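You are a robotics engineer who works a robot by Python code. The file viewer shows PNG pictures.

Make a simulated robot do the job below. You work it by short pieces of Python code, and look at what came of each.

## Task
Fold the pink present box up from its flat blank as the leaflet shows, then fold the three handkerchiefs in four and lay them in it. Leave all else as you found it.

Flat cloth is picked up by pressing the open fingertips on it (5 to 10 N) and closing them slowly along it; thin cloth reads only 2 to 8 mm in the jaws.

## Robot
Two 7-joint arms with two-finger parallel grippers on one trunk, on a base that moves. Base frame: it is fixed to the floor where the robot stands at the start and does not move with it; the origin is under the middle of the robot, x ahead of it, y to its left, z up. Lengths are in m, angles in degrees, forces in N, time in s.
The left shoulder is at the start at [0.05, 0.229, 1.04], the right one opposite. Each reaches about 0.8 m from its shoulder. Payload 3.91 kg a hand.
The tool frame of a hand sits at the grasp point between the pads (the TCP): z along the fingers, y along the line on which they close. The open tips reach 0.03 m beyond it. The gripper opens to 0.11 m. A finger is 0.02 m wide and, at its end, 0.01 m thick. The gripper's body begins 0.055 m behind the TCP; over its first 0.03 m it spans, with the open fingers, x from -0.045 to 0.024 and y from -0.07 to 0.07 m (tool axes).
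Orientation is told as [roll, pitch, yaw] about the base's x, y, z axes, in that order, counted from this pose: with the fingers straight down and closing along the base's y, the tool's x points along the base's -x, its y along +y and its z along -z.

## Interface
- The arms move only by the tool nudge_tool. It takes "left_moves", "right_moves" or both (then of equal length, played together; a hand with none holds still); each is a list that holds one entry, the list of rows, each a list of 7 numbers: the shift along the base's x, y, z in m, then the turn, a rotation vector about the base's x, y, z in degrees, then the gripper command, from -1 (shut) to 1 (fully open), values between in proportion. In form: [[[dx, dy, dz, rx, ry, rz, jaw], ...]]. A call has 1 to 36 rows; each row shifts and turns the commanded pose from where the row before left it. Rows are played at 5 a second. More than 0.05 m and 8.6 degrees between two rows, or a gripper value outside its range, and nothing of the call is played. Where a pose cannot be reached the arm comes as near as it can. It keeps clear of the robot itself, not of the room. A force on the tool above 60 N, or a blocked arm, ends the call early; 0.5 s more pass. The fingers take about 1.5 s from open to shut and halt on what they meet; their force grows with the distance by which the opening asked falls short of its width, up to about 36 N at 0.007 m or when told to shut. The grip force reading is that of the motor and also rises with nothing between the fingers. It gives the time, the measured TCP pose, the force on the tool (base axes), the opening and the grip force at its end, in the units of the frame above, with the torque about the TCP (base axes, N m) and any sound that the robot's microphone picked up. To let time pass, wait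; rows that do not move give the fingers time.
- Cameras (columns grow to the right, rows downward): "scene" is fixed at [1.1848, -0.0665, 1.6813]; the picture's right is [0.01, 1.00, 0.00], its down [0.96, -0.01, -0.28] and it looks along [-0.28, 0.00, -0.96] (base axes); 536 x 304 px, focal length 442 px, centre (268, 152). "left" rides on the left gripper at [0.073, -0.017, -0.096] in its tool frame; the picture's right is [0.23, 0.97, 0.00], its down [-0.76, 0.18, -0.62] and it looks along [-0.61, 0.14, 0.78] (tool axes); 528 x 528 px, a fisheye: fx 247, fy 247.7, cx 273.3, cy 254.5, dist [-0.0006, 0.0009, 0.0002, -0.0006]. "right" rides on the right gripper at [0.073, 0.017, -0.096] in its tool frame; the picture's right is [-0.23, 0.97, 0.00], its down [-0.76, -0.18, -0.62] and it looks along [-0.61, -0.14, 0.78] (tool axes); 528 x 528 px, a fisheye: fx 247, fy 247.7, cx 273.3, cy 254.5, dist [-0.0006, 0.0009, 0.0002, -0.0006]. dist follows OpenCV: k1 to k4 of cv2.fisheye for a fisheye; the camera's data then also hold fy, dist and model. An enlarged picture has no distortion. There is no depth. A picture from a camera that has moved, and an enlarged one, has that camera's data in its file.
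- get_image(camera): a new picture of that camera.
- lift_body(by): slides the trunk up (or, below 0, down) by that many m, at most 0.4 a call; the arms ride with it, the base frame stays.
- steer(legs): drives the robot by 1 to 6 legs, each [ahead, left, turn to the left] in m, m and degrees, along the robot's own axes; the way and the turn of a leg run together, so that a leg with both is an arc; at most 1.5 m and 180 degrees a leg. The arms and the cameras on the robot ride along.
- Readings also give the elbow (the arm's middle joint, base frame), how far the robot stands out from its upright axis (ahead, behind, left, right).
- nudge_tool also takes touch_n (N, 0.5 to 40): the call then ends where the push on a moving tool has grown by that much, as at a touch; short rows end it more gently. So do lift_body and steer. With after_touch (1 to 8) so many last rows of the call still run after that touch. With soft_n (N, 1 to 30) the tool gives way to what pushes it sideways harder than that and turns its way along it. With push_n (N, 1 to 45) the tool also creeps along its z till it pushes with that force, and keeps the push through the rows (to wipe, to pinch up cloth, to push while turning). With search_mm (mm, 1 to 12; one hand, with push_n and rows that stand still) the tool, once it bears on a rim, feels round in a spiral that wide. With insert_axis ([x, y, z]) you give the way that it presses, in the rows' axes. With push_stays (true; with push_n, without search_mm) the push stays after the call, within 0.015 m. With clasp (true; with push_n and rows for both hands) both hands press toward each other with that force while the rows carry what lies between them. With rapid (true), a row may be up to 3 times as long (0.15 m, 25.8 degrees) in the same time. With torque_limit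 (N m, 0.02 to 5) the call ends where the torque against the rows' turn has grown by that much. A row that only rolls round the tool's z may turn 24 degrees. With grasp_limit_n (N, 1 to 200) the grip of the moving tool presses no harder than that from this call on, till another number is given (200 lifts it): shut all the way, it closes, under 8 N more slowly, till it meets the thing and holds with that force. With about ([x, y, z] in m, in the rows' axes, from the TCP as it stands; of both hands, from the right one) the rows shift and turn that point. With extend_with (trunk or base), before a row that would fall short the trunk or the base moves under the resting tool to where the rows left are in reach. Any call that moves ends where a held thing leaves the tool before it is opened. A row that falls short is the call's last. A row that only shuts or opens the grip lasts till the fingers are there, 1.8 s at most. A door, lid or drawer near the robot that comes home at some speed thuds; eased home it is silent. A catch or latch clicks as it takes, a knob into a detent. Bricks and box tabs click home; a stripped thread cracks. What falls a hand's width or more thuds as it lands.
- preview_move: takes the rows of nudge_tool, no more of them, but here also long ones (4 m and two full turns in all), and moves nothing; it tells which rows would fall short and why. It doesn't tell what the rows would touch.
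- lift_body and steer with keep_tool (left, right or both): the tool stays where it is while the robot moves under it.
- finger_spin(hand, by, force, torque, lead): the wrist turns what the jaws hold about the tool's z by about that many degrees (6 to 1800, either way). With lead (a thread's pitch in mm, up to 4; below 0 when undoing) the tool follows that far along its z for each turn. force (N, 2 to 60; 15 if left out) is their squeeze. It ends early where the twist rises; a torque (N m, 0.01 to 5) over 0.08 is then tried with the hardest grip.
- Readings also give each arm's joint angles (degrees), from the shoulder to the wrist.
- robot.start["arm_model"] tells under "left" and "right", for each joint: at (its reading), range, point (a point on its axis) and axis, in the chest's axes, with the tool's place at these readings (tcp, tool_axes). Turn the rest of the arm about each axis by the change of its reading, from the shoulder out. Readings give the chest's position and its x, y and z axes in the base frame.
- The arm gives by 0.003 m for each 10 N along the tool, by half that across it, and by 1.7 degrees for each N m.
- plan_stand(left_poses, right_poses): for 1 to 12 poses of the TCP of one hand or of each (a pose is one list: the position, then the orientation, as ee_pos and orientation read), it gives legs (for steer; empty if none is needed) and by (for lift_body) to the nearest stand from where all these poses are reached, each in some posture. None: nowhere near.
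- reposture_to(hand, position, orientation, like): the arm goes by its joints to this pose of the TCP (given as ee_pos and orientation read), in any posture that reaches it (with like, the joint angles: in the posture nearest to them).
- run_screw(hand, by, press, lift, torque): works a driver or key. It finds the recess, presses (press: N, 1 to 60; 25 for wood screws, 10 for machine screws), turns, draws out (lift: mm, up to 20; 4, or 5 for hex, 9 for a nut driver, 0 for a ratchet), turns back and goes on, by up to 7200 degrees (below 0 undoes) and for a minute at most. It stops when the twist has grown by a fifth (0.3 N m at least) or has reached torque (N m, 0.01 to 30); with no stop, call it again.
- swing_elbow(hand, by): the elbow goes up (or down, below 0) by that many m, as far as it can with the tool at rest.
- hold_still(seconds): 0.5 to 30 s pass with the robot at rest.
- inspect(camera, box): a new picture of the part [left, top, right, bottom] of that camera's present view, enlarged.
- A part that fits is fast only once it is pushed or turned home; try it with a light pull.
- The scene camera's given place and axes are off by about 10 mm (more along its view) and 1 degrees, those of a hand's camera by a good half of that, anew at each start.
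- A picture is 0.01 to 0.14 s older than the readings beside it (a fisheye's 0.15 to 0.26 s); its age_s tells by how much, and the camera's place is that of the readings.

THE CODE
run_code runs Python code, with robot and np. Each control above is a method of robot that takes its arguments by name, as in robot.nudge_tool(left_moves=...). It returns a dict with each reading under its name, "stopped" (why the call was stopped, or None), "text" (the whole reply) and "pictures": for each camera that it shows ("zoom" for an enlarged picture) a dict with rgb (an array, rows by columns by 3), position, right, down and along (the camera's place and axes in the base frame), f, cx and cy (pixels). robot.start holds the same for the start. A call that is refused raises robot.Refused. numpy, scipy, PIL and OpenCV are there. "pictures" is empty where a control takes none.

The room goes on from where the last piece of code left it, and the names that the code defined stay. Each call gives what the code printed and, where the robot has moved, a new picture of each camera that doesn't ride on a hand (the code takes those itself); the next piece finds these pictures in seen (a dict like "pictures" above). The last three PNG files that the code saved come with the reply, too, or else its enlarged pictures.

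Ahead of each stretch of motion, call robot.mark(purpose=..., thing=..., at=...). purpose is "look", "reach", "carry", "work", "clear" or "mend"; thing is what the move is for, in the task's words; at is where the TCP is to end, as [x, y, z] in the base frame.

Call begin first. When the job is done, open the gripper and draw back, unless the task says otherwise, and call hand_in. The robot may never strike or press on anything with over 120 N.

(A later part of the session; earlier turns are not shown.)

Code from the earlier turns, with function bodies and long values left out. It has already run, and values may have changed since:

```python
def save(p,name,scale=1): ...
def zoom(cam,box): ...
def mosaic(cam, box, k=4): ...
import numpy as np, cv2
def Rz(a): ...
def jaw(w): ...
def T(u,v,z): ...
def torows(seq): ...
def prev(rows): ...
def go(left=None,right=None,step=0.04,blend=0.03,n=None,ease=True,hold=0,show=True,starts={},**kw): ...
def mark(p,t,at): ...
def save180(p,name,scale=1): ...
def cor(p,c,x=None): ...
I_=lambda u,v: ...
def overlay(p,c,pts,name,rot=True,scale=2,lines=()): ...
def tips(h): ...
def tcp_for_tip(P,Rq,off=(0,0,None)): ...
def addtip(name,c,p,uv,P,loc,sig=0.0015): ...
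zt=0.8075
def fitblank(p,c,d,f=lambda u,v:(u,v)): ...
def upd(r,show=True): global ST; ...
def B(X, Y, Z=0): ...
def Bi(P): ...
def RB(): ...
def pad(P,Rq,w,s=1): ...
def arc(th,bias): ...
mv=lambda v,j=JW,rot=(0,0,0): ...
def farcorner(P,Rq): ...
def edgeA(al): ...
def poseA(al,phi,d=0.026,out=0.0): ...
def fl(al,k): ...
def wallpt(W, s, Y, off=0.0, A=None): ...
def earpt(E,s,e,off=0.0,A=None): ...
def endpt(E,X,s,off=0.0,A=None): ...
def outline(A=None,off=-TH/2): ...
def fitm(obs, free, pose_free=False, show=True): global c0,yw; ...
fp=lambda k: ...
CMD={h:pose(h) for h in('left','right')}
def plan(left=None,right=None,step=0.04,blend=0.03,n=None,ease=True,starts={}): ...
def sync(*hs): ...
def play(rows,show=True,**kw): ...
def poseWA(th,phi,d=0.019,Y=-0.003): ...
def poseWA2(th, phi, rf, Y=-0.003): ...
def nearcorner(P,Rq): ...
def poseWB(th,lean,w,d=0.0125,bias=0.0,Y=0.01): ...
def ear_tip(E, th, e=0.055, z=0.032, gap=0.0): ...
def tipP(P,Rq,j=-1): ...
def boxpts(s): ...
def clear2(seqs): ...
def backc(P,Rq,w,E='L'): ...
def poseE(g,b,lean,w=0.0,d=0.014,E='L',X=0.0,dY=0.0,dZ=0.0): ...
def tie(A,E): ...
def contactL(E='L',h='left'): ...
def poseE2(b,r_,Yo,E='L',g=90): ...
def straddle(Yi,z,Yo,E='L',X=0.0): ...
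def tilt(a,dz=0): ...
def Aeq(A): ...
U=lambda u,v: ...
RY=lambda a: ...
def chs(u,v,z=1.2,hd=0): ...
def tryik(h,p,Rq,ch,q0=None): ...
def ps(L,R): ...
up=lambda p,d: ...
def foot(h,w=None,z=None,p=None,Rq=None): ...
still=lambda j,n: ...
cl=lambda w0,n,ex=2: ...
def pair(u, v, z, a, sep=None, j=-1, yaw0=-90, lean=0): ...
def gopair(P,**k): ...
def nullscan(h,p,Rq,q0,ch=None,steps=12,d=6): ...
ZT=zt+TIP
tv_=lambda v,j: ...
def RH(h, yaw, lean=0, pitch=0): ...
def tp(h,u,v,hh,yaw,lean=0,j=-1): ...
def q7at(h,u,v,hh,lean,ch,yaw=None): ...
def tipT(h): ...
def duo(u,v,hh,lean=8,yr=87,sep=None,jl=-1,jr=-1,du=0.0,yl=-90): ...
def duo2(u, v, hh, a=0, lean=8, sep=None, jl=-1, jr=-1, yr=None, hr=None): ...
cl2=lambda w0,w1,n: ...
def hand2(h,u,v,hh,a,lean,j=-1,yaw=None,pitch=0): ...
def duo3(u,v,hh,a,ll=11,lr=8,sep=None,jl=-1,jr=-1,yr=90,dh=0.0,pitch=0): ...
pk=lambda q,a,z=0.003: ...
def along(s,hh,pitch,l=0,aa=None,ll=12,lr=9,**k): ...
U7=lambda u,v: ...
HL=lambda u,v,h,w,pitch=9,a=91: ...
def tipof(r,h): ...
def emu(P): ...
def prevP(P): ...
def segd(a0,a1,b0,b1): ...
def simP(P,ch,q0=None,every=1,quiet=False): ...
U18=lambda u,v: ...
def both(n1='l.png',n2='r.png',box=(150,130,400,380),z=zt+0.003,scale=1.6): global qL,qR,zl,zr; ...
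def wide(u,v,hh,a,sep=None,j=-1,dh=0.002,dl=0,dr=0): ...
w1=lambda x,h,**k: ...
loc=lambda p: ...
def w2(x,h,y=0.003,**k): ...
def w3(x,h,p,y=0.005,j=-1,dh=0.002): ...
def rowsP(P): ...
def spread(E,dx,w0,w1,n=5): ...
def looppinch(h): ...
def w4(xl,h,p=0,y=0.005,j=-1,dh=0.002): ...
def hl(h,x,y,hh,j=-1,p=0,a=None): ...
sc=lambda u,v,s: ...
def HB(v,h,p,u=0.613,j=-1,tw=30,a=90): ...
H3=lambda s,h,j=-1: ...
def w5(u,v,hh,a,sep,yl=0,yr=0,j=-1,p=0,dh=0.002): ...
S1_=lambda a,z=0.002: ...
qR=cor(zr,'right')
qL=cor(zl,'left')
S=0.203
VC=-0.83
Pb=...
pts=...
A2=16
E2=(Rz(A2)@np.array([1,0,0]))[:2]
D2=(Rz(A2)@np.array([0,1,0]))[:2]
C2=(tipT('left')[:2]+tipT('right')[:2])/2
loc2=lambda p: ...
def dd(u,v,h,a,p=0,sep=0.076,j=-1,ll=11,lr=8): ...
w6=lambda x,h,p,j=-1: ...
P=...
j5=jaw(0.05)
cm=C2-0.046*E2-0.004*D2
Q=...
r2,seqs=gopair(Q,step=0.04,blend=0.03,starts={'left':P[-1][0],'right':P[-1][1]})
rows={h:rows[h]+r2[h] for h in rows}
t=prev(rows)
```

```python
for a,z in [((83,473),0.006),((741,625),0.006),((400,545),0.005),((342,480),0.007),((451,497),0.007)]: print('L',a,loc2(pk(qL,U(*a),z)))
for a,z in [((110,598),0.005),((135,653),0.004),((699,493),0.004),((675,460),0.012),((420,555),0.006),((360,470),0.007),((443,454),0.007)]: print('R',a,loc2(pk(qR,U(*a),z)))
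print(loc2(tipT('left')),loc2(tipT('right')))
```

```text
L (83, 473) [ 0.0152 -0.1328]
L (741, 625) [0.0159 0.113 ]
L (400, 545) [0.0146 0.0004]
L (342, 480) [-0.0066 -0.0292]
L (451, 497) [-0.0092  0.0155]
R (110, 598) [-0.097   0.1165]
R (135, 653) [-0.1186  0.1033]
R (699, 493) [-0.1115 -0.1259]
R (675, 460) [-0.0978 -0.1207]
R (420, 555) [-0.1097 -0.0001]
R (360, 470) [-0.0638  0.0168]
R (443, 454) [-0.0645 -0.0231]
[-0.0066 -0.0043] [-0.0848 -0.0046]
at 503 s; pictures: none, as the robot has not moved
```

```python
def hd(h,x,y,hh,j): return hand2(h,*(C2+x*E2+y*D2),hh,-74,11 if h=='left' else 8,j)
L=[hd('left',-0.005,-0.008,0.02,j5),hd('left',-0.005,-0.008,0.008,j5)]; R=[hd('right',-0.087,-0.006,0.022,j5),hd('right',-0.087,-0.006,0.010,j5)]
mark('reach','white handkerchief',L[-1][0])
go(L,R,n=4,blend=0.008,show=False)
mark('work','white handkerchief',L[-1][0]-[0,0,0.006])
play({'left':still(j5,5),'right':still(j5,5)},push_n=7)
r=play({'left':cl2(0.05,0.016,6),'right':cl2(0.05,0.016,6)},push_n=7,grasp_limit_n=36)
zl=zoom('left',(170,130,390,350)); save180(zl,'l.png',1.6); zr=zoom('right',(150,130,370,350)); save180(zr,'r.png',1.6)
```

```text
t 505.9 stopped: None
  left T [ 0.7009 -0.8262  0.8336] ori [0.2, -10.8, -144.0] F [1.3 0.9 7.4] M [ 0.05  0.02 -0.01] w 0.049 g 0.0 q [  81   20 -110   87   94  -68  -98]
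  right T [ 0.6157 -0.8488  0.8366] ori [0.5, -8.0, 36.3] F [ 0.1 -1.5  8.5] M [ 0.01  0.06 -0.01] w 0.0501 g 0.0 q [  75   10 -108  106 -119   74  -93]
  cmd-meas mm {'left': [0.0, 0.0, 0.0], 'right': [0.0, 0.0, 0.0]}
t 513.5 stopped: None
  left T [ 0.7006 -0.8272  0.8339] ori [0.3, -11.1, -144.1] F [-0.2  0.8  7.3] M [ 0.05  0.16 -0.02] w 0.0025 g 36.1 q [  81   20 -110   87   94  -68  -98]
  right T [ 0.6166 -0.8486  0.8364] ori [0.2, -7.9, 36.3] F [ 0.7 -1.1  6.7] M [-0.04 -0.01  0.  ] w 0.003 g 15.9 q [  75   10 -108  106 -119   74  -93]
  cmd-meas mm {'left': [0.0, 0.0, 0.0], 'right': [0.0, 0.0, 0.0]}
at 514 s; pictures: scene, l.png, r.png
```

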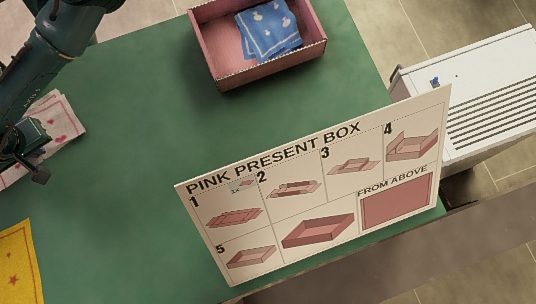

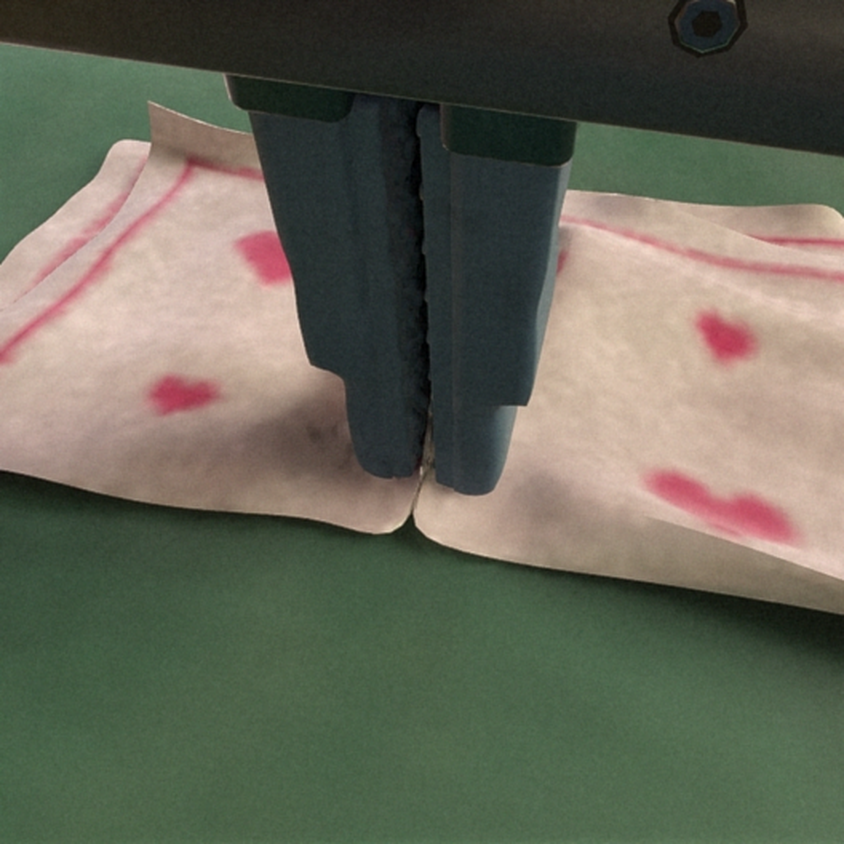

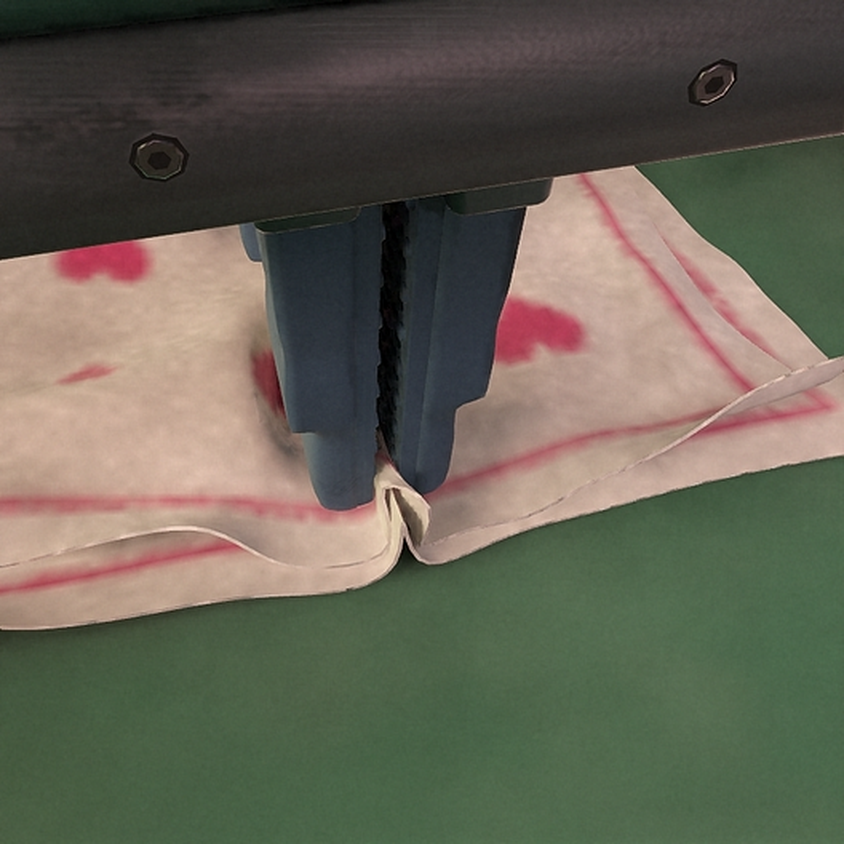

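```python
cm=(tipT('left')[:2]+tipT('right')[:2])/2; SD=float(np.linalg.norm(tipT('left')[:2]-tipT('right')[:2])); print(cm,SD)
Q=[dd(*cm,0.03,-74,sep=SD),dd(*(cm+[-0.005,0.005]),0.10,-72,sep=SD),dd(0.635,-0.825,0.15,-62,4,sep=SD)]
rows,seqs=gopair(Q,step=0.022,blend=0.03)
rows={h:still(-1,1)+rows[h] for h in rows}
mark('work','white handkerchief',Q[-1][0][0])
play(rows,grasp_limit_n=36); sync()
zl=zoom('left',(170,90,390,310)); save180(zl,'l.png',1.6); zr=zoom('right',(150,90,370,310)); save180(zr,'r.png',1.6)
M=mosaic('scene',[0,60,100,170],6); save(M,'m.png',1.2)
```

```text
[ 0.658  -0.8381] 0.07852684887094637
t 516.2 stopped: None
  left T [ 0.6742 -0.8053  0.9796] ori [-4.1, -10.9, -131.2] F [ 0.4 -0.9  0. ] M [ 0.03  0.16 -0.04] w 0.0025 g 36.5 q [  97   28 -103  104  106  -81  -79]
  right T [ 0.5981 -0.8473  0.9823] ori [4.3, -8.1, 47.8] F [ 0.7  0.5 -0.3] M [ 0.02  0.02 -0.02] w 0.003 g 16.8 q [  88   15  -93  120 -100   82 -103]
  cmd-meas mm {'left': [0.5, -0.5, 2.4], 'right': [-0.0, 0.7, 2.9]}
at 517 s; pictures: scene, l.png, r.png, m.png
```

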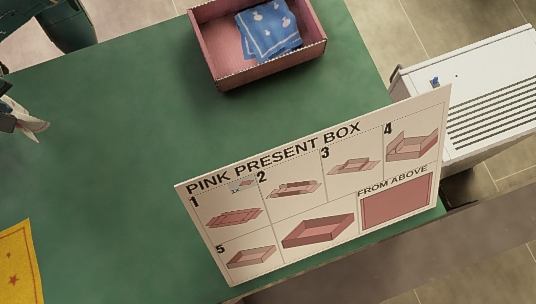

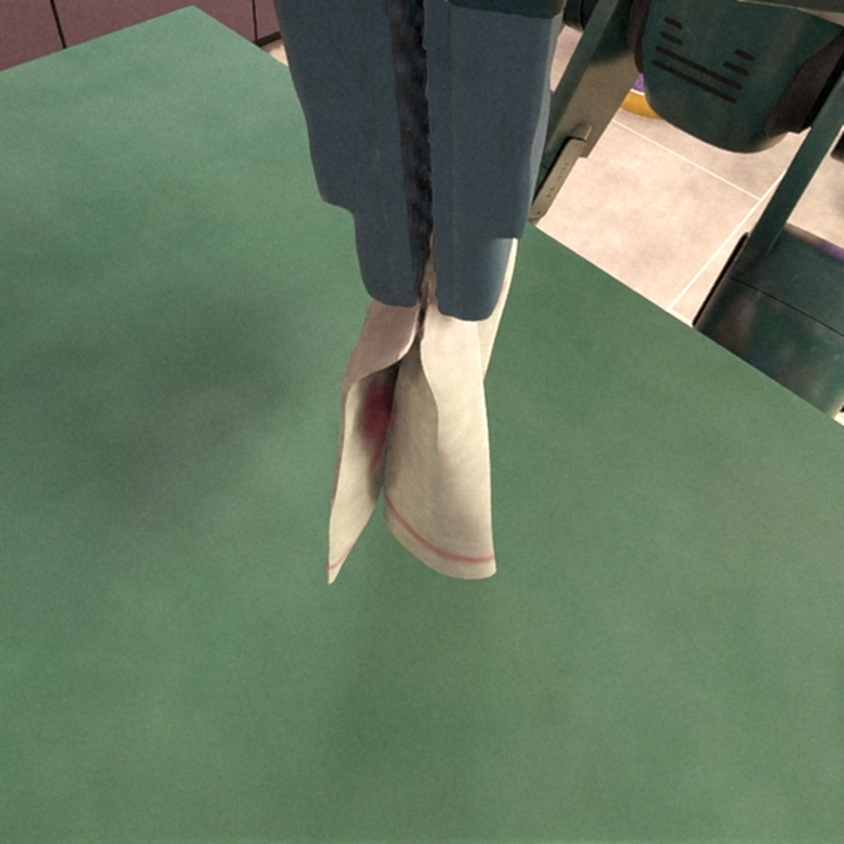

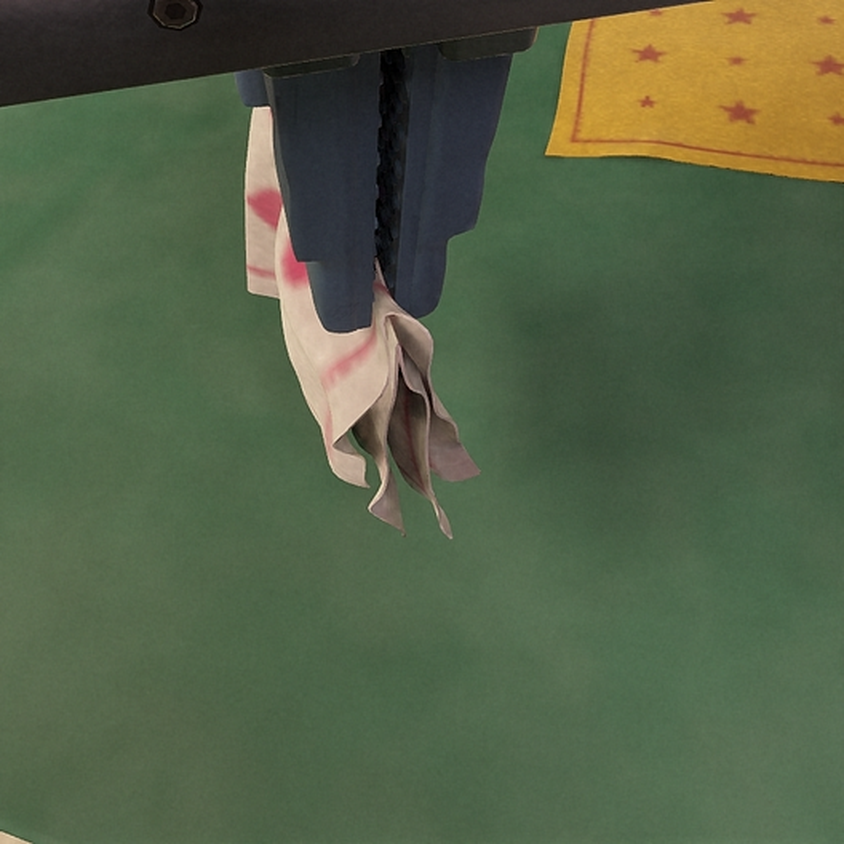

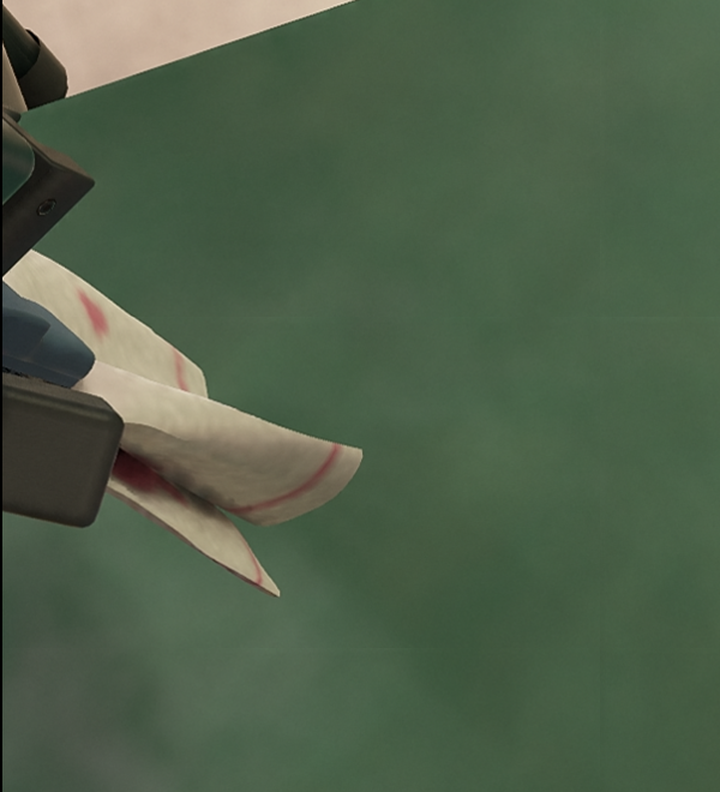

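```python
Qa=[dd(0.56,-0.805,0.155,-38,15,sep=SD),dd(0.475,-0.79,0.138,-16,23,sep=SD),dd(0.468,-0.79,0.085,-13,25,sep=SD)]
Qb=[dd(0.485,-0.79,0.062,-13,25,sep=SD),dd(0.52,-0.792,0.048,-14,23,sep=SD),dd(0.58,-0.80,0.035,-17,18,sep=SD),dd(0.64,-0.815,0.021,-22,13,sep=SD),dd(0.665,-0.825,0.014,-24,10,sep=SD)]
r1,s1=gopair(Qa,step=0.026,blend=0.04); r2,s2=gopair(Qb,step=0.016,blend=0.03,starts={'left':Qa[-1][0],'right':Qa[-1][1]})
rows={h:r1[h]+r2[h] for h in r1}; t=prev(rows); print(len(rows['left']),t); _=simP(Qa+Qb,None)
if 'every row' in t:
    mark('work','white handkerchief',Qb[-1][0][0])
    play(rows)
    both(box=(100,80,440,420))
```

```text
32 every row is in reach
0 [ 100   35 -106  119  111  -80  -47] [  85   18  -90  126  -93   75 -124] err 0.000 0.000 ff,fh,hf,hh [0.15  0.147 0.148 0.12 ] hands 0.016
1 [  99   44 -111  137  109  -71  -19] [  79   14  -91  127  -88   73 -142] err 0.000 0.000 ff,fh,hf,hh [0.15  0.147 0.148 0.12 ] hands 0.016
2 [  92   43 -117  134  101  -65  -17] [  73   15  -98  123  -93   69 -149] err 0.000 0.000 ff,fh,hf,hh [0.15  0.147 0.148 0.12 ] hands 0.016
3 [  89   42 -119  129  100  -65  -21] [  71   16  -99  119  -94   68 -154] err 0.000 0.000 ff,fh,hf,hh [0.15  0.147 0.148 0.12 ] hands 0.016
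4 [  88   40 -118  122  100  -65  -27] [  72   16 -100  114  -94   68 -159] err 0.000 0.000 ff,fh,hf,hh [0.15  0.147 0.148 0.12 ] hands 0.016
5 [  88   36 -116  112  100  -66  -36] [  73   18 -100  108  -95   68 -163] err 0.000 0.000 ff,fh,hf,hh [0.15  0.147 0.148 0.12 ] hands 0.016
6 [  86   30 -114   99  100  -66  -47] [  74   19 -100  102  -98   67 -164] err 0.000 0.000 ff,fh,hf,hh [0.15  0.147 0.148 0.12 ] hands 0.016
7 [  85   28 -113   94  100  -65  -51] [  74   19 -101  100 -100   67 -164] err 0.000 0.000 ff,fh,hf,hh [0.15  0.147 0.148 0.12 ] hands 0.016
t 523.8 stopped: None
  left T [ 0.686  -0.7878  0.846 ] ori [-10.5, -10.8, -91.2] F [-0.9 -4.5  0.4] M [-0.04  0.21 -0.03] w 0.0025 g 35.8 q [  85   28 -114   94  100  -65  -50]
  right T [ 0.6504 -0.8648  0.8479] ori [10.4, -7.9, 85.1] F [1.9 4.2 0.1] M [ 0.1  -0.01 -0.01] w 0.003 g 16.1 q [  73   19 -100  100 -100   68 -164]
  cmd-meas mm {'left': [0.8, 1.3, -0.3], 'right': [1.2, -1.0, 1.0]}
at 524 s; pictures: scene, l.png, r.png
```

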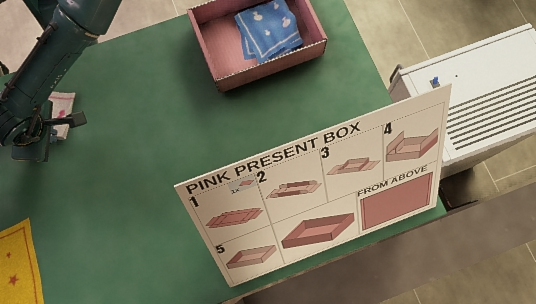

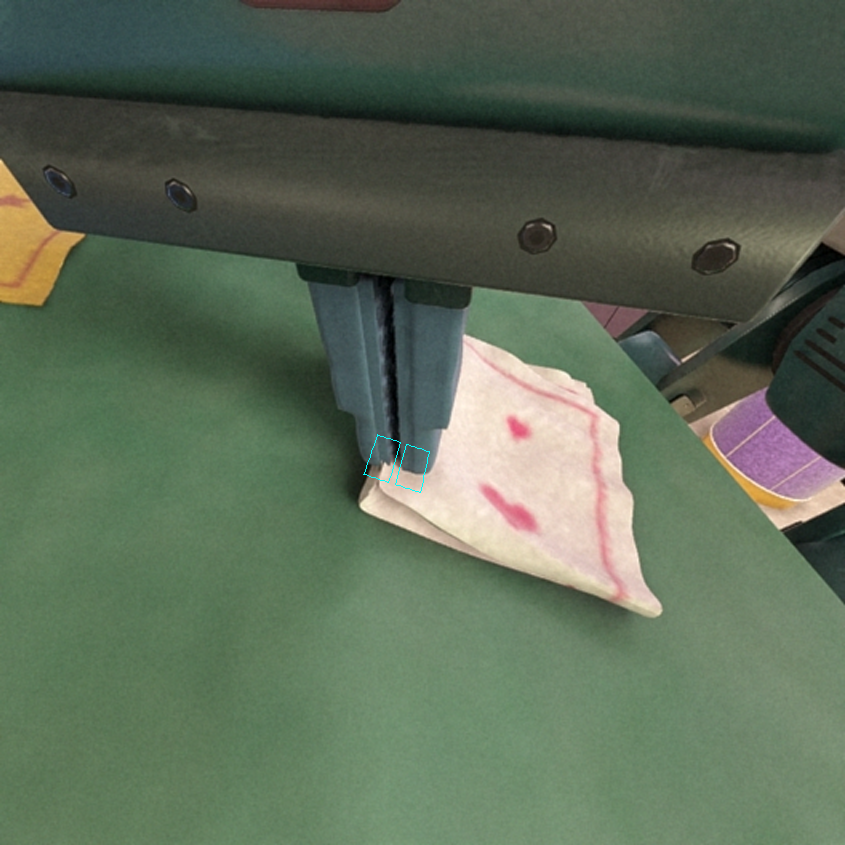

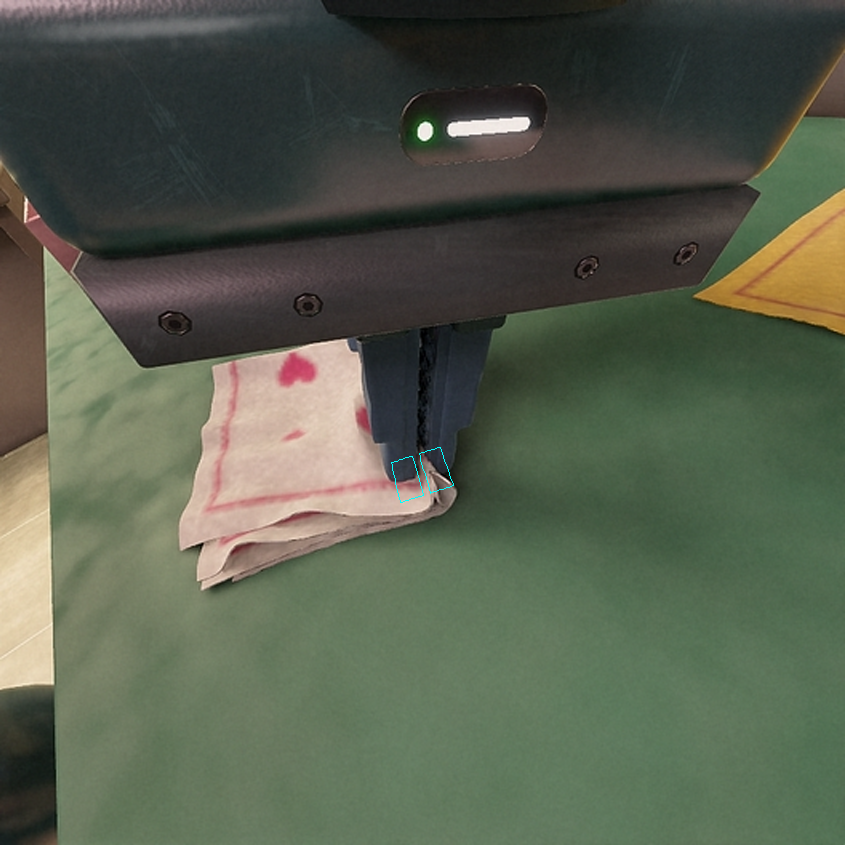

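```python
A4=-24; E4=(Rz(A4)@np.array([1,0,0]))[:2]; D4=(Rz(A4)@np.array([0,1,0]))[:2]; C4=(tipT('left')[:2]+tipT('right')[:2])/2
loc4=lambda p:np.array([(np.asarray(p)[:2]-C4)@E4,(np.asarray(p)[:2]-C4)@D4]).round(4)
for a,z in [((360,505),0.004),((662,612),0.004)]: print('L',loc4(pk(qL,U(*a),z)))
for a,z in [((180,550),0.012),((200,590),0.004),((450,505),0.008)]: print('R',loc4(pk(qR,U(*a),z)))
P=[dd(*(C4+0.003*E4),0.011,A4,10,sep=SD-0.002),dd(*(C4+0.008*E4),0.011,A4,9,sep=SD-0.002,j=jaw(0.014)),dd(*(C4+0.012*E4),0.012,A4,8,sep=SD-0.002,j=jaw(0.026)),dd(*(C4+0.012*E4),0.024,A4,6,sep=SD,j=jaw(0.034))]
rows=rowsP(P); j4=jaw(0.042)
L=[hand2('left',*(C4+0.010*E4+0.039*D4),0.042,A4,9,j4,pitch=5),hand2('left',*(C4+0.006*E4+0.03*D4),0.044,A4,6,j4,pitch=4),hand2('left',*(C4+0.002*E4),0.040,A4,0,j4,pitch=4)]
R=[hand2('right',*(C4+0.012*E4-0.06*D4),0.05,A4,8,jaw(0.045),pitch=4),(T(0.69,-0.99,ZT+0.09),RY(40),jaw(0.07)),(T(0.80,-1.01,ZT+0.09),RY(0),jaw(0.10))]
r2,seqs=plan(L,R,step=0.04,starts={'left':P[-1][0],'right':P[-1][1]})
rows={h:rows[h]+r2[h] for h in rows}; t=prev(rows); print(len(rows['left']),t,clear2(seqs).round(3))
if 'every row' in t and clear2(seqs).min()>0.01:
    mark('reach','white handkerchief',L[-1][0])
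    play(rows)
    zl=zoom('left',(110,90,430,410)); qL=cor(zl,'left'); overlay(zl,'left',[],'l.png',scale=1.6,lines=foot('left',z=zt+0.003))
    M=mosaic('scene',[0,60,100,170],6); save(M,'m.png',1.2)
```

```text
L [0.0077 0.0611]
L [-0.0943  0.0629]
R [-0.0948 -0.0448]
R [-0.0897 -0.0586]
R [ 0.0061 -0.0588]
17 every row is in reach [0.016 0.026 0.044 0.056 0.068 0.081 0.084 0.072 0.069 0.06  0.062 0.061 0.064 0.068]
t 527.5 stopped: None
  left T [ 0.6677 -0.8258  0.8726] ori [-4.0, 0.1, -93.5] F [ 0.7 -0.1 -0.1] M [0.02 0.1  0.  ] w 0.0428 g 0.1 q [  91   20 -115  103   89  -68  -31]
  right T [ 0.7993 -1.0106  0.9216] ori [-0.1, 0.0, 20.1] F [-0.3  0.4 -0.3] M [-0.07 -0.04  0.  ] w 0.0987 g 0.1 q [  84   29  -95   83  -94   81 -125]
  cmd-meas mm {'left': [-0.3, -0.8, -0.2], 'right': [0.7, 0.6, 0.9]}
at 528 s; pictures: scene, l.png, m.png
```

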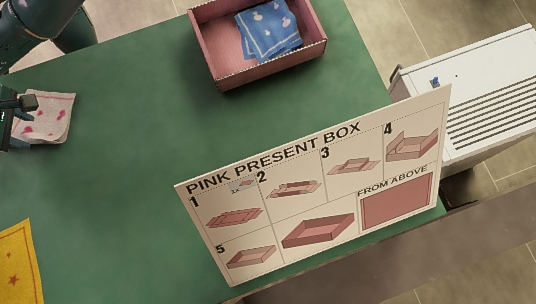

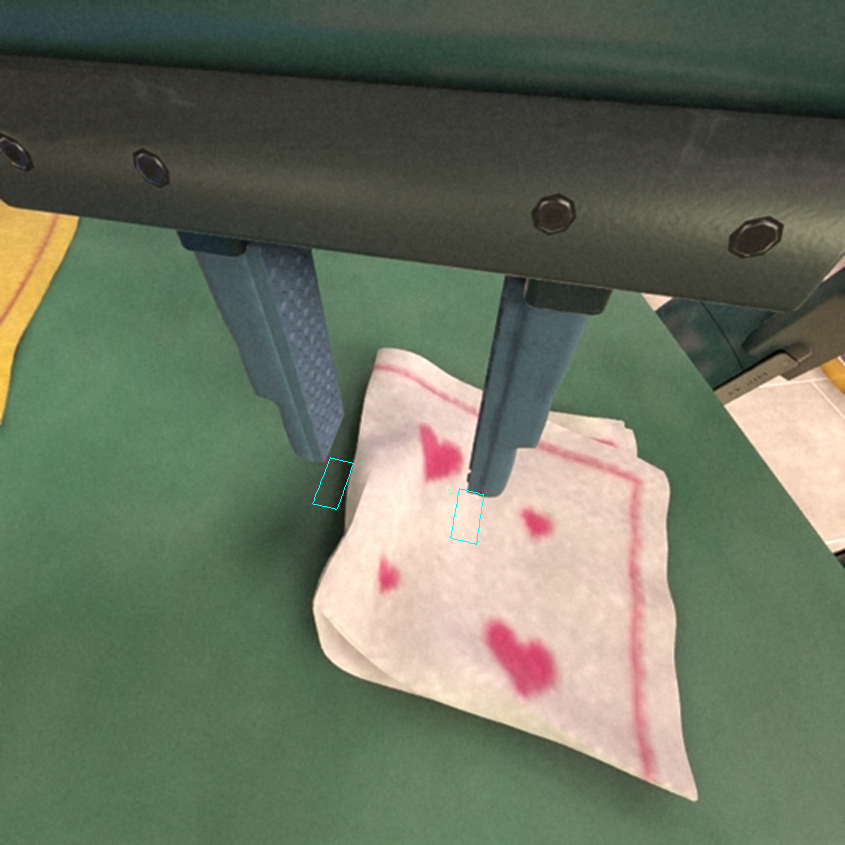

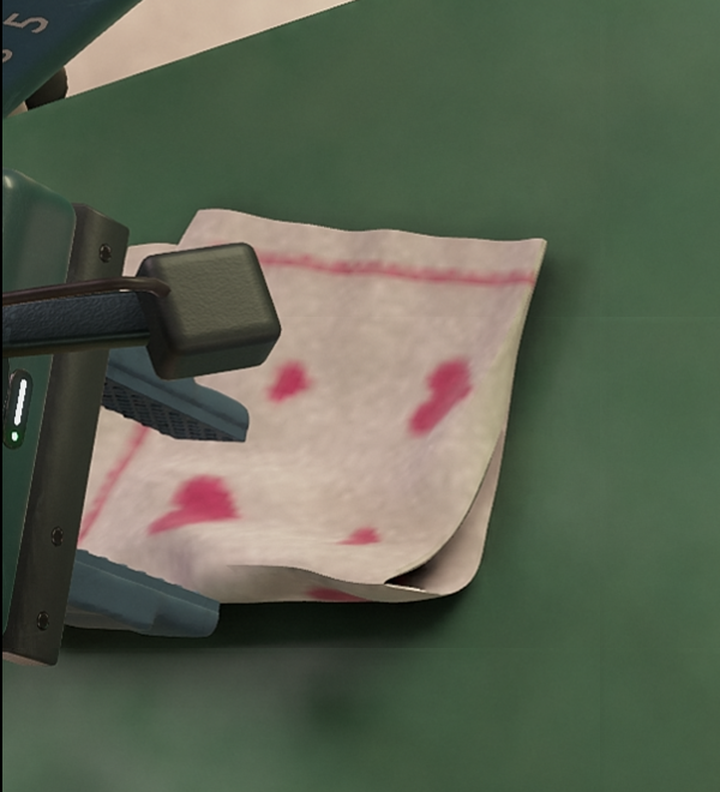

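```python
print([loc4(pk(qL,U(*a),z)) for a,z in (((346,520),0.01),((385,349),0.02),((315,605),0.02),((330,660),0.005))],loc4(tipT('left')))
j4=jaw(0.038)
L=[hand2('left',*(C4+0.006*E4+0.002*D4),0.022,A4,0,j4,pitch=3),hand2('left',*(C4+0.006*E4+0.002*D4),0.007,A4,0,j4,pitch=3)]
mark('reach','white handkerchief',L[-1][0])
go(L,n=4,blend=0.008,show=False)
play({'left':still(j4,4)},push_n=5)
r=play({'left':cl2(0.038,0.016,4)},push_n=5,grasp_limit_n=36)
zl=zoom('left',(170,130,390,350)); save180(zl,'l.png',1.6)
M=mosaic('scene',[0,60,100,170],6); save(M,'m.png',1.2)
```

```text
[array([0.0173, 0.0168]), array([ 0.0233, -0.0563]), array([0.0161, 0.0474]), array([0.009 , 0.0581])] [0.002  0.0009]
t 529.9 stopped: None
  left T [ 0.6717 -0.8256  0.8326] ori [-2.8, 0.2, -93.5] F [ 2.  -0.4  2.1] M [-0.01  0.04  0.03] w 0.0389 g 0.7 q [  85   18 -118   98   83  -64  -31]
  right T [ 0.7992 -1.0106  0.9217] ori [-0.1, -0.1, 20.3] F [-0.3  0.5 -0.2] M [-0.07 -0.06 -0.02] w 0.0987 g 0.1 q [  83   29  -96   83  -95   80 -126]
  cmd-meas mm {'left': [0.0, 0.0, 0.0], 'right': [0.0, 0.0, 0.0]}
t 532.3 stopped: None
  left T [ 0.6718 -0.8262  0.833 ] ori [-3.2, 0.2, -93.4] F [1.1 0.6 5.3] M [0.03 0.13 0.01] w 0.0078 g 31.8 q [  85   18 -117   98   84  -64  -31]
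  right T [ 0.7991 -1.0105  0.9218] ori [-0.1, -0.1, 20.3] F [-0.2  0.6 -0.6] M [-0.07 -0.03 -0.02] w 0.0987 g 0.0 q [  83   29  -96   83  -95   80 -126]
  cmd-meas mm {'left': [0.0, 0.0, 0.0], 'right': [0.0, 0.0, 0.0]}
at 532 s; pictures: scene, l.png, m.png
```

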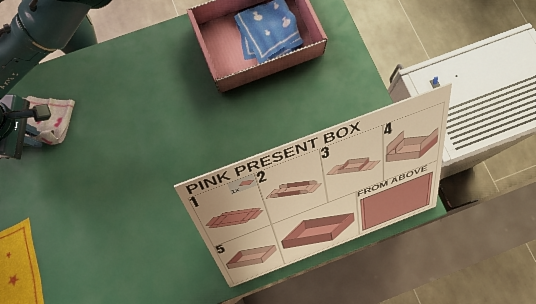

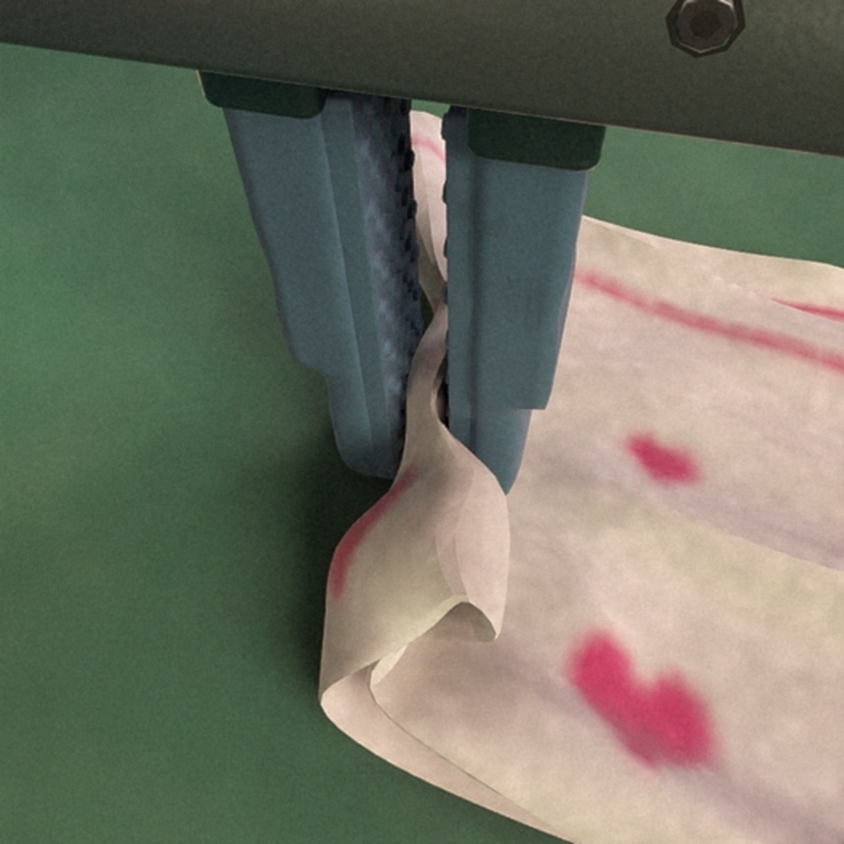

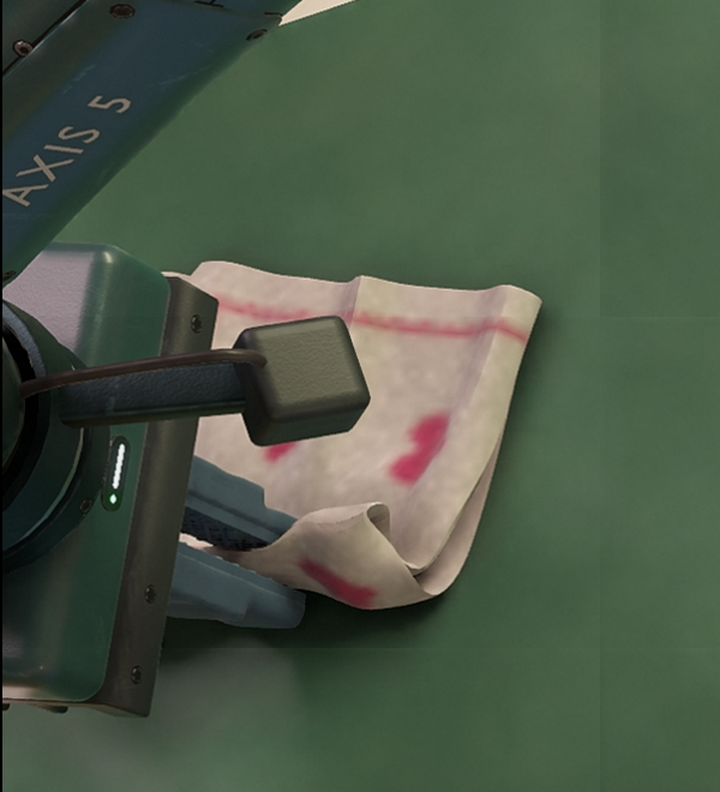

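```python
HB2=lambda v,h,p,u=0.617,j=-1,a=90:hand2('left',u,v,h,a,0,j,pitch=p)
L1=[hand2('left',*(C4-0.005*E4),0.05,A4,0,-1,pitch=3),hand2('left',*(C4-0.03*E4),0.135,A4+6,0,-1),HB2(-0.66,0.185,0,0.635,a=25),HB2(-0.42,0.19,-2,a=78),HB2(-0.22,0.188,-6),HB2(-0.152,0.165,-9),HB2(-0.15,0.135,-11)]
r1,_=plan(L1,step=0.036,blend=0.06); print(len(r1['left']),prev(r1))
mark('carry','white handkerchief',HB2(-0.385,0.02,-9)[0])
play(r1); sync()
zl=zoom('left',(150,90,410,350)); save180(zl,'l.png',1.6)
M=mosaic('scene',[260,0,420,100],5); save(M,'m.png',1.1)
```

```text
30 every row is in reach
t 538.7 stopped: None
  left T [ 0.6166 -0.1541  0.9657] ori [11.1, 0.0, 20.2] F [ 0.6  0.1 -0.7] M [-0.01  0.09  0.  ] w 0.0028 g 13.9 q [ 104   90 -114   64   84  -77  -24]
  right T [ 0.7994 -1.0105  0.9217] ori [-0.1, -0.1, 20.3] F [-0.2  0.5 -0.3] M [-0.07 -0.04 -0.01] w 0.0987 g 0.0 q [  83   29  -96   83  -95   80 -126]
  cmd-meas mm {'left': [0.4, -0.7, 1.3], 'right': [-0.3, 0.0, 0.1]}
at 539 s; pictures: scene, l.png, m.png
```

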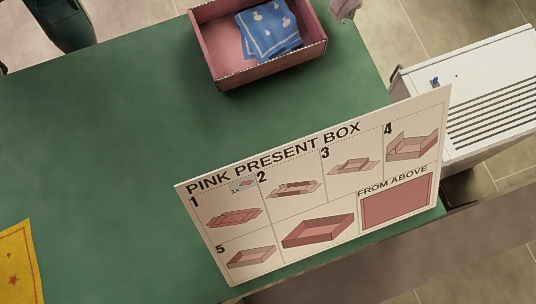

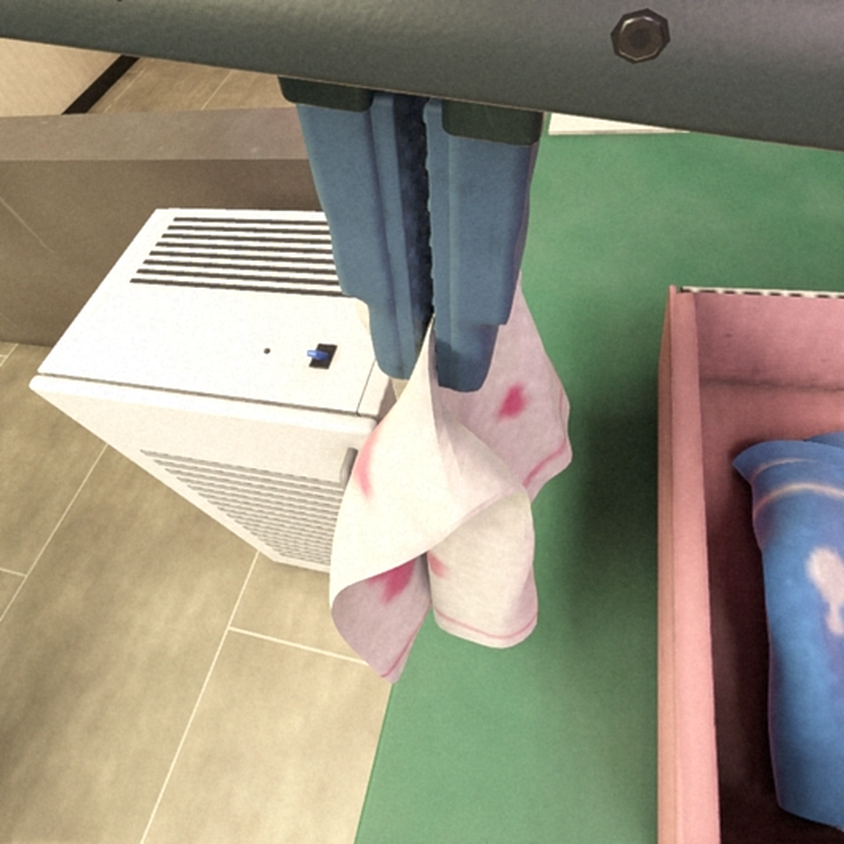

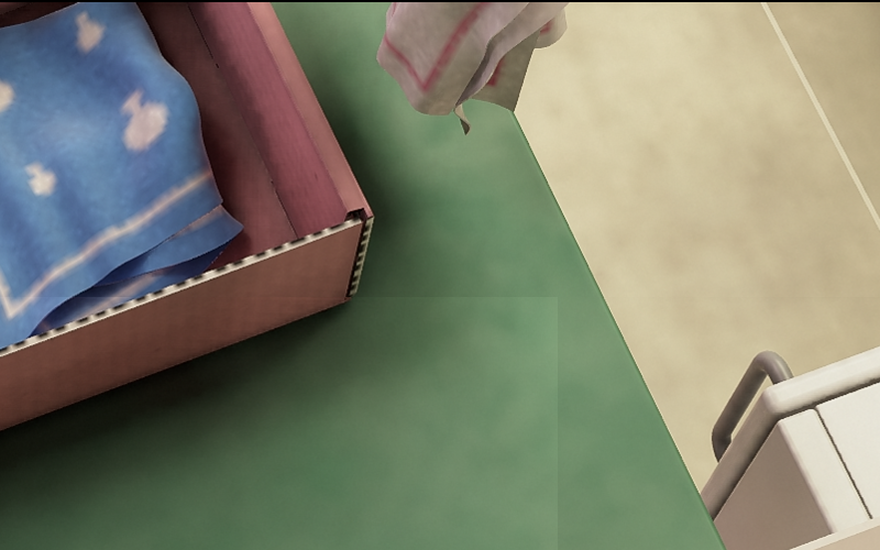

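```python
z1=zoom('left',(215,110,345,240)); save180(z1,'z1.png',1.7)
z2=zoom('scene',(315,0,385,40)); save(z2,'z2.png',1.7)
```

```text
at 539 s; pictures: z1.png, z2.png
```

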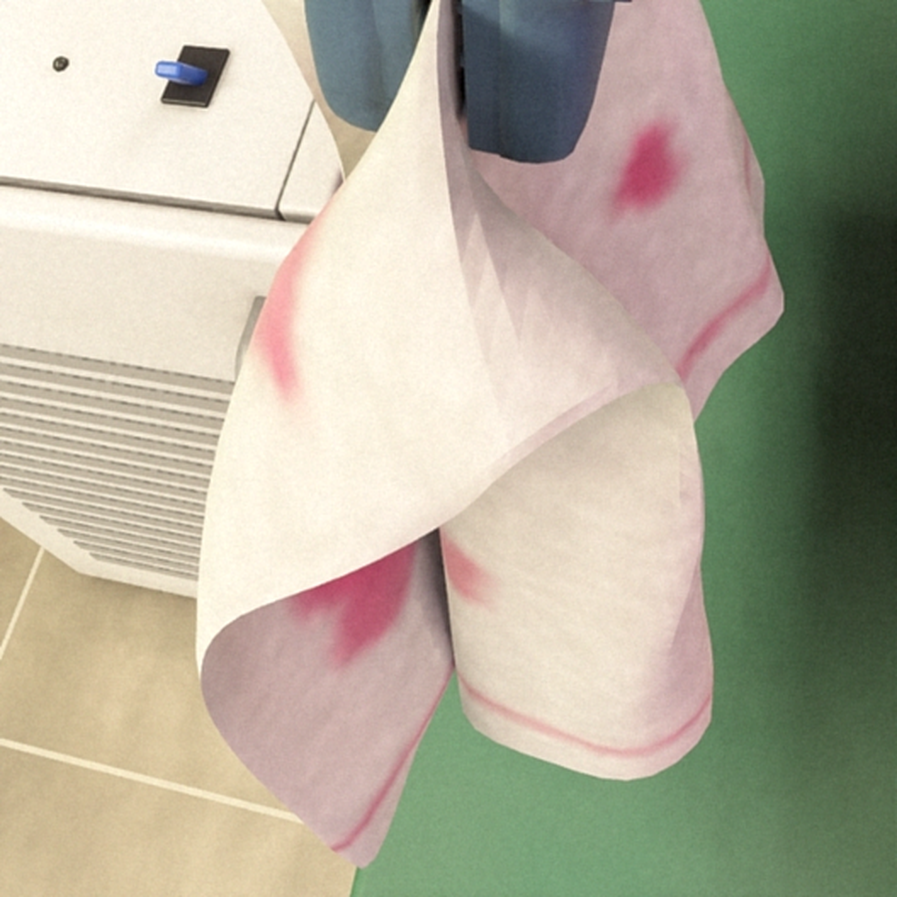

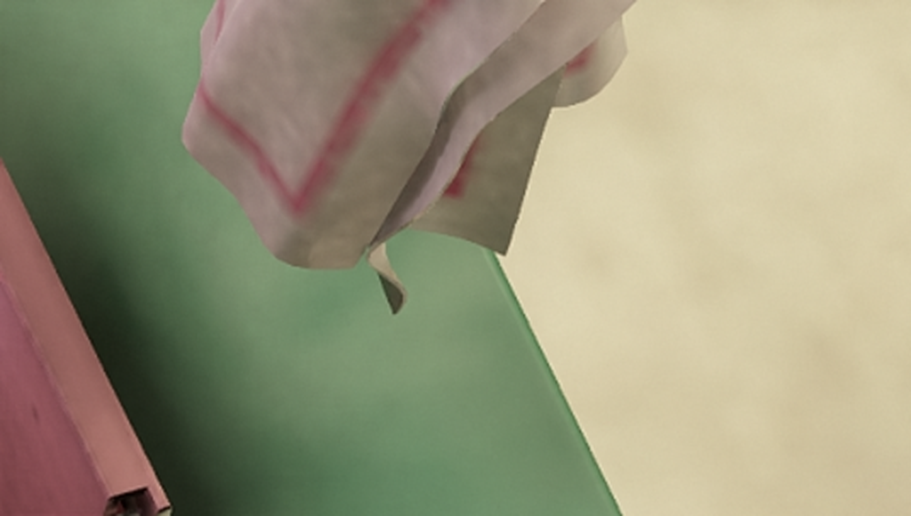

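```python
L1=[HB2(-0.16,0.185,-8),HB2(-0.25,0.197,-3),HB2(-0.44,0.197,4),HB2(-0.503,0.172,8),HB2(-0.503,0.128,11)]
L2=[HB2(*x) for x in ((-0.495,0.112,12),(-0.47,0.098,14),(-0.436,0.088,16),(-0.395,0.074,16),(-0.35,0.052,15),(-0.32,0.04,12),(-0.30,0.032,10))]
r1,_=plan(L1,step=0.036,blend=0.05); r2,_=plan(L2,step=0.016,blend=0.03,starts={'left':L1[-1]})
rows={'left':r1['left']+r2['left']}; t=prev(rows); print(len(rows['left']),t)
mark('carry','white handkerchief',L2[-1][0])
play(rows)
zl=zoom('left',(100,70,460,430)); save180(zl,'l.png',1.6)
M=mosaic('scene',[170,0,350,110],5); save(M,'m.png',1.1)
```

```text
32 every row is in reach
t 546.3 stopped: None
  left T [ 0.6161 -0.2961  0.8641] ori [-9.7, -0.1, 20.1] F [ 0.7 -0.7  0. ] M [ 0.07  0.1  -0.02] w 0.0028 g 14.1 q [  87   89 -115   78  107  -65  -17]
  right T [ 0.7992 -1.0105  0.9218] ori [-0.1, -0.1, 20.3] F [-0.   0.2 -0.5] M [-0.02 -0.   -0.01] w 0.0987 g 0.0 q [  83   29  -96   83  -95   80 -126]
  cmd-meas mm {'left': [0.9, 0.5, 0.0], 'right': [0.2, 0.0, -0.1]}
at 546 s; pictures: scene, l.png, m.png
```

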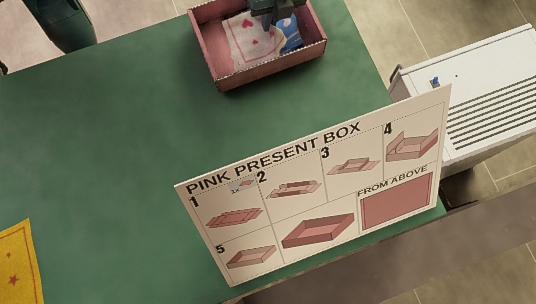

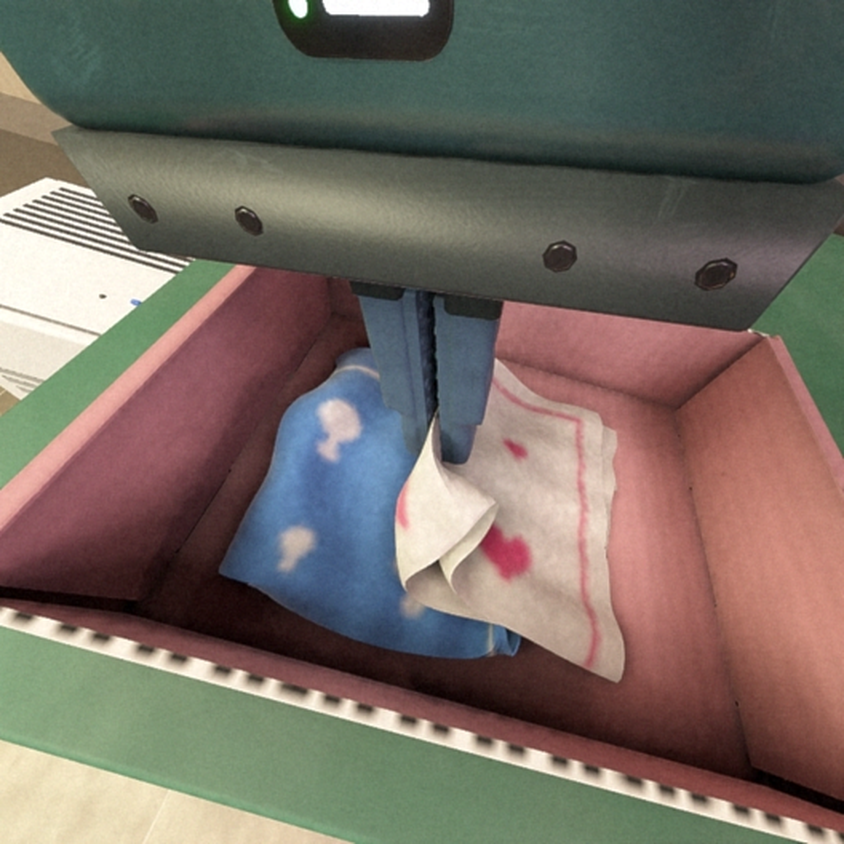

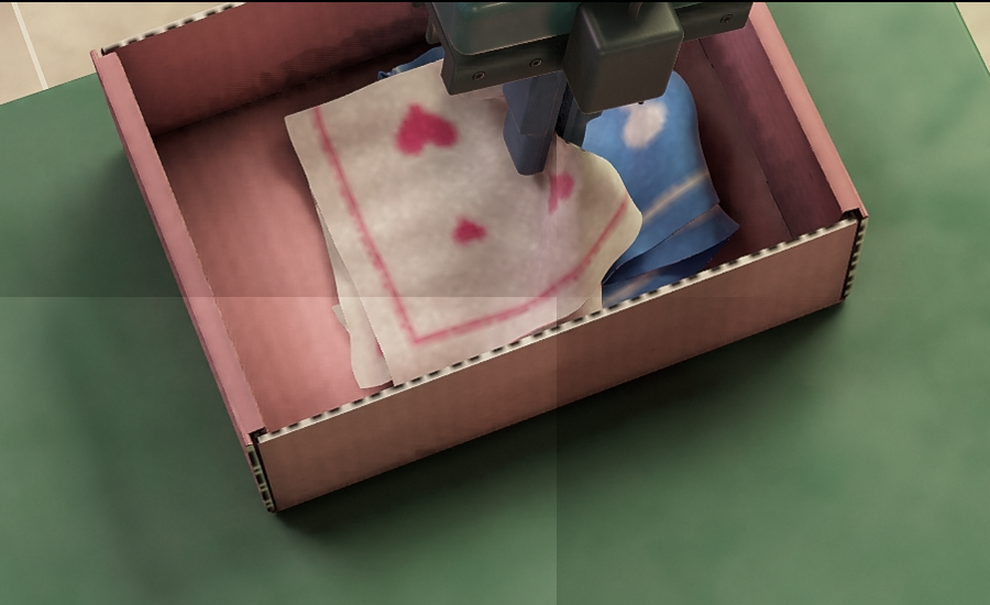

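```python
W=[HB2(-0.296,0.026,14),HB2(-0.291,0.025,16,j=jaw(0.013)),HB2(-0.285,0.026,16,j=jaw(0.024)),HB2(-0.276,0.029,14,j=jaw(0.028)),HB2(-0.266,0.036,11,j=jaw(0.028)),HB2(-0.260,0.052,8,j=jaw(0.028)),HB2(-0.262,0.08,5,j=jaw(0.028)),HB2(-0.272,0.112,2,j=jaw(0.03)),HB2(-0.295,0.135,0,j=jaw(0.032))]
rows={'left':torows([(*CMD['left'],-1)]+W)}
mark('clear','white handkerchief',W[-1][0])
play(rows)
zl=zoom('left',(110,40,450,380)); save180(zl,'l.png',1.6)
M=mosaic('scene',[170,0,350,110],5); save(M,'m.png',1.1)
```

```text
t 548.6 stopped: None
  left T [ 0.6162 -0.2945  0.9665] ori [0.2, -0.1, 20.4] F [ 0.6 -0.2 -0.3] M [0.03 0.08 0.01] w 0.0324 g 0.0 q [ 101   97 -107   92   88  -84   -4]
  right T [ 0.7993 -1.0104  0.9217] ori [-0.1, -0.1, 20.3] F [-0.1  0.8 -0.5] M [-0.11 -0.03 -0.01] w 0.0987 g 0.0 q [  83   29  -96   83  -95   80 -126]
  cmd-meas mm {'left': [0.8, -0.5, 1.0], 'right': [0.1, -0.1, 0.0]}
at 549 s; pictures: scene, l.png, m.png
```

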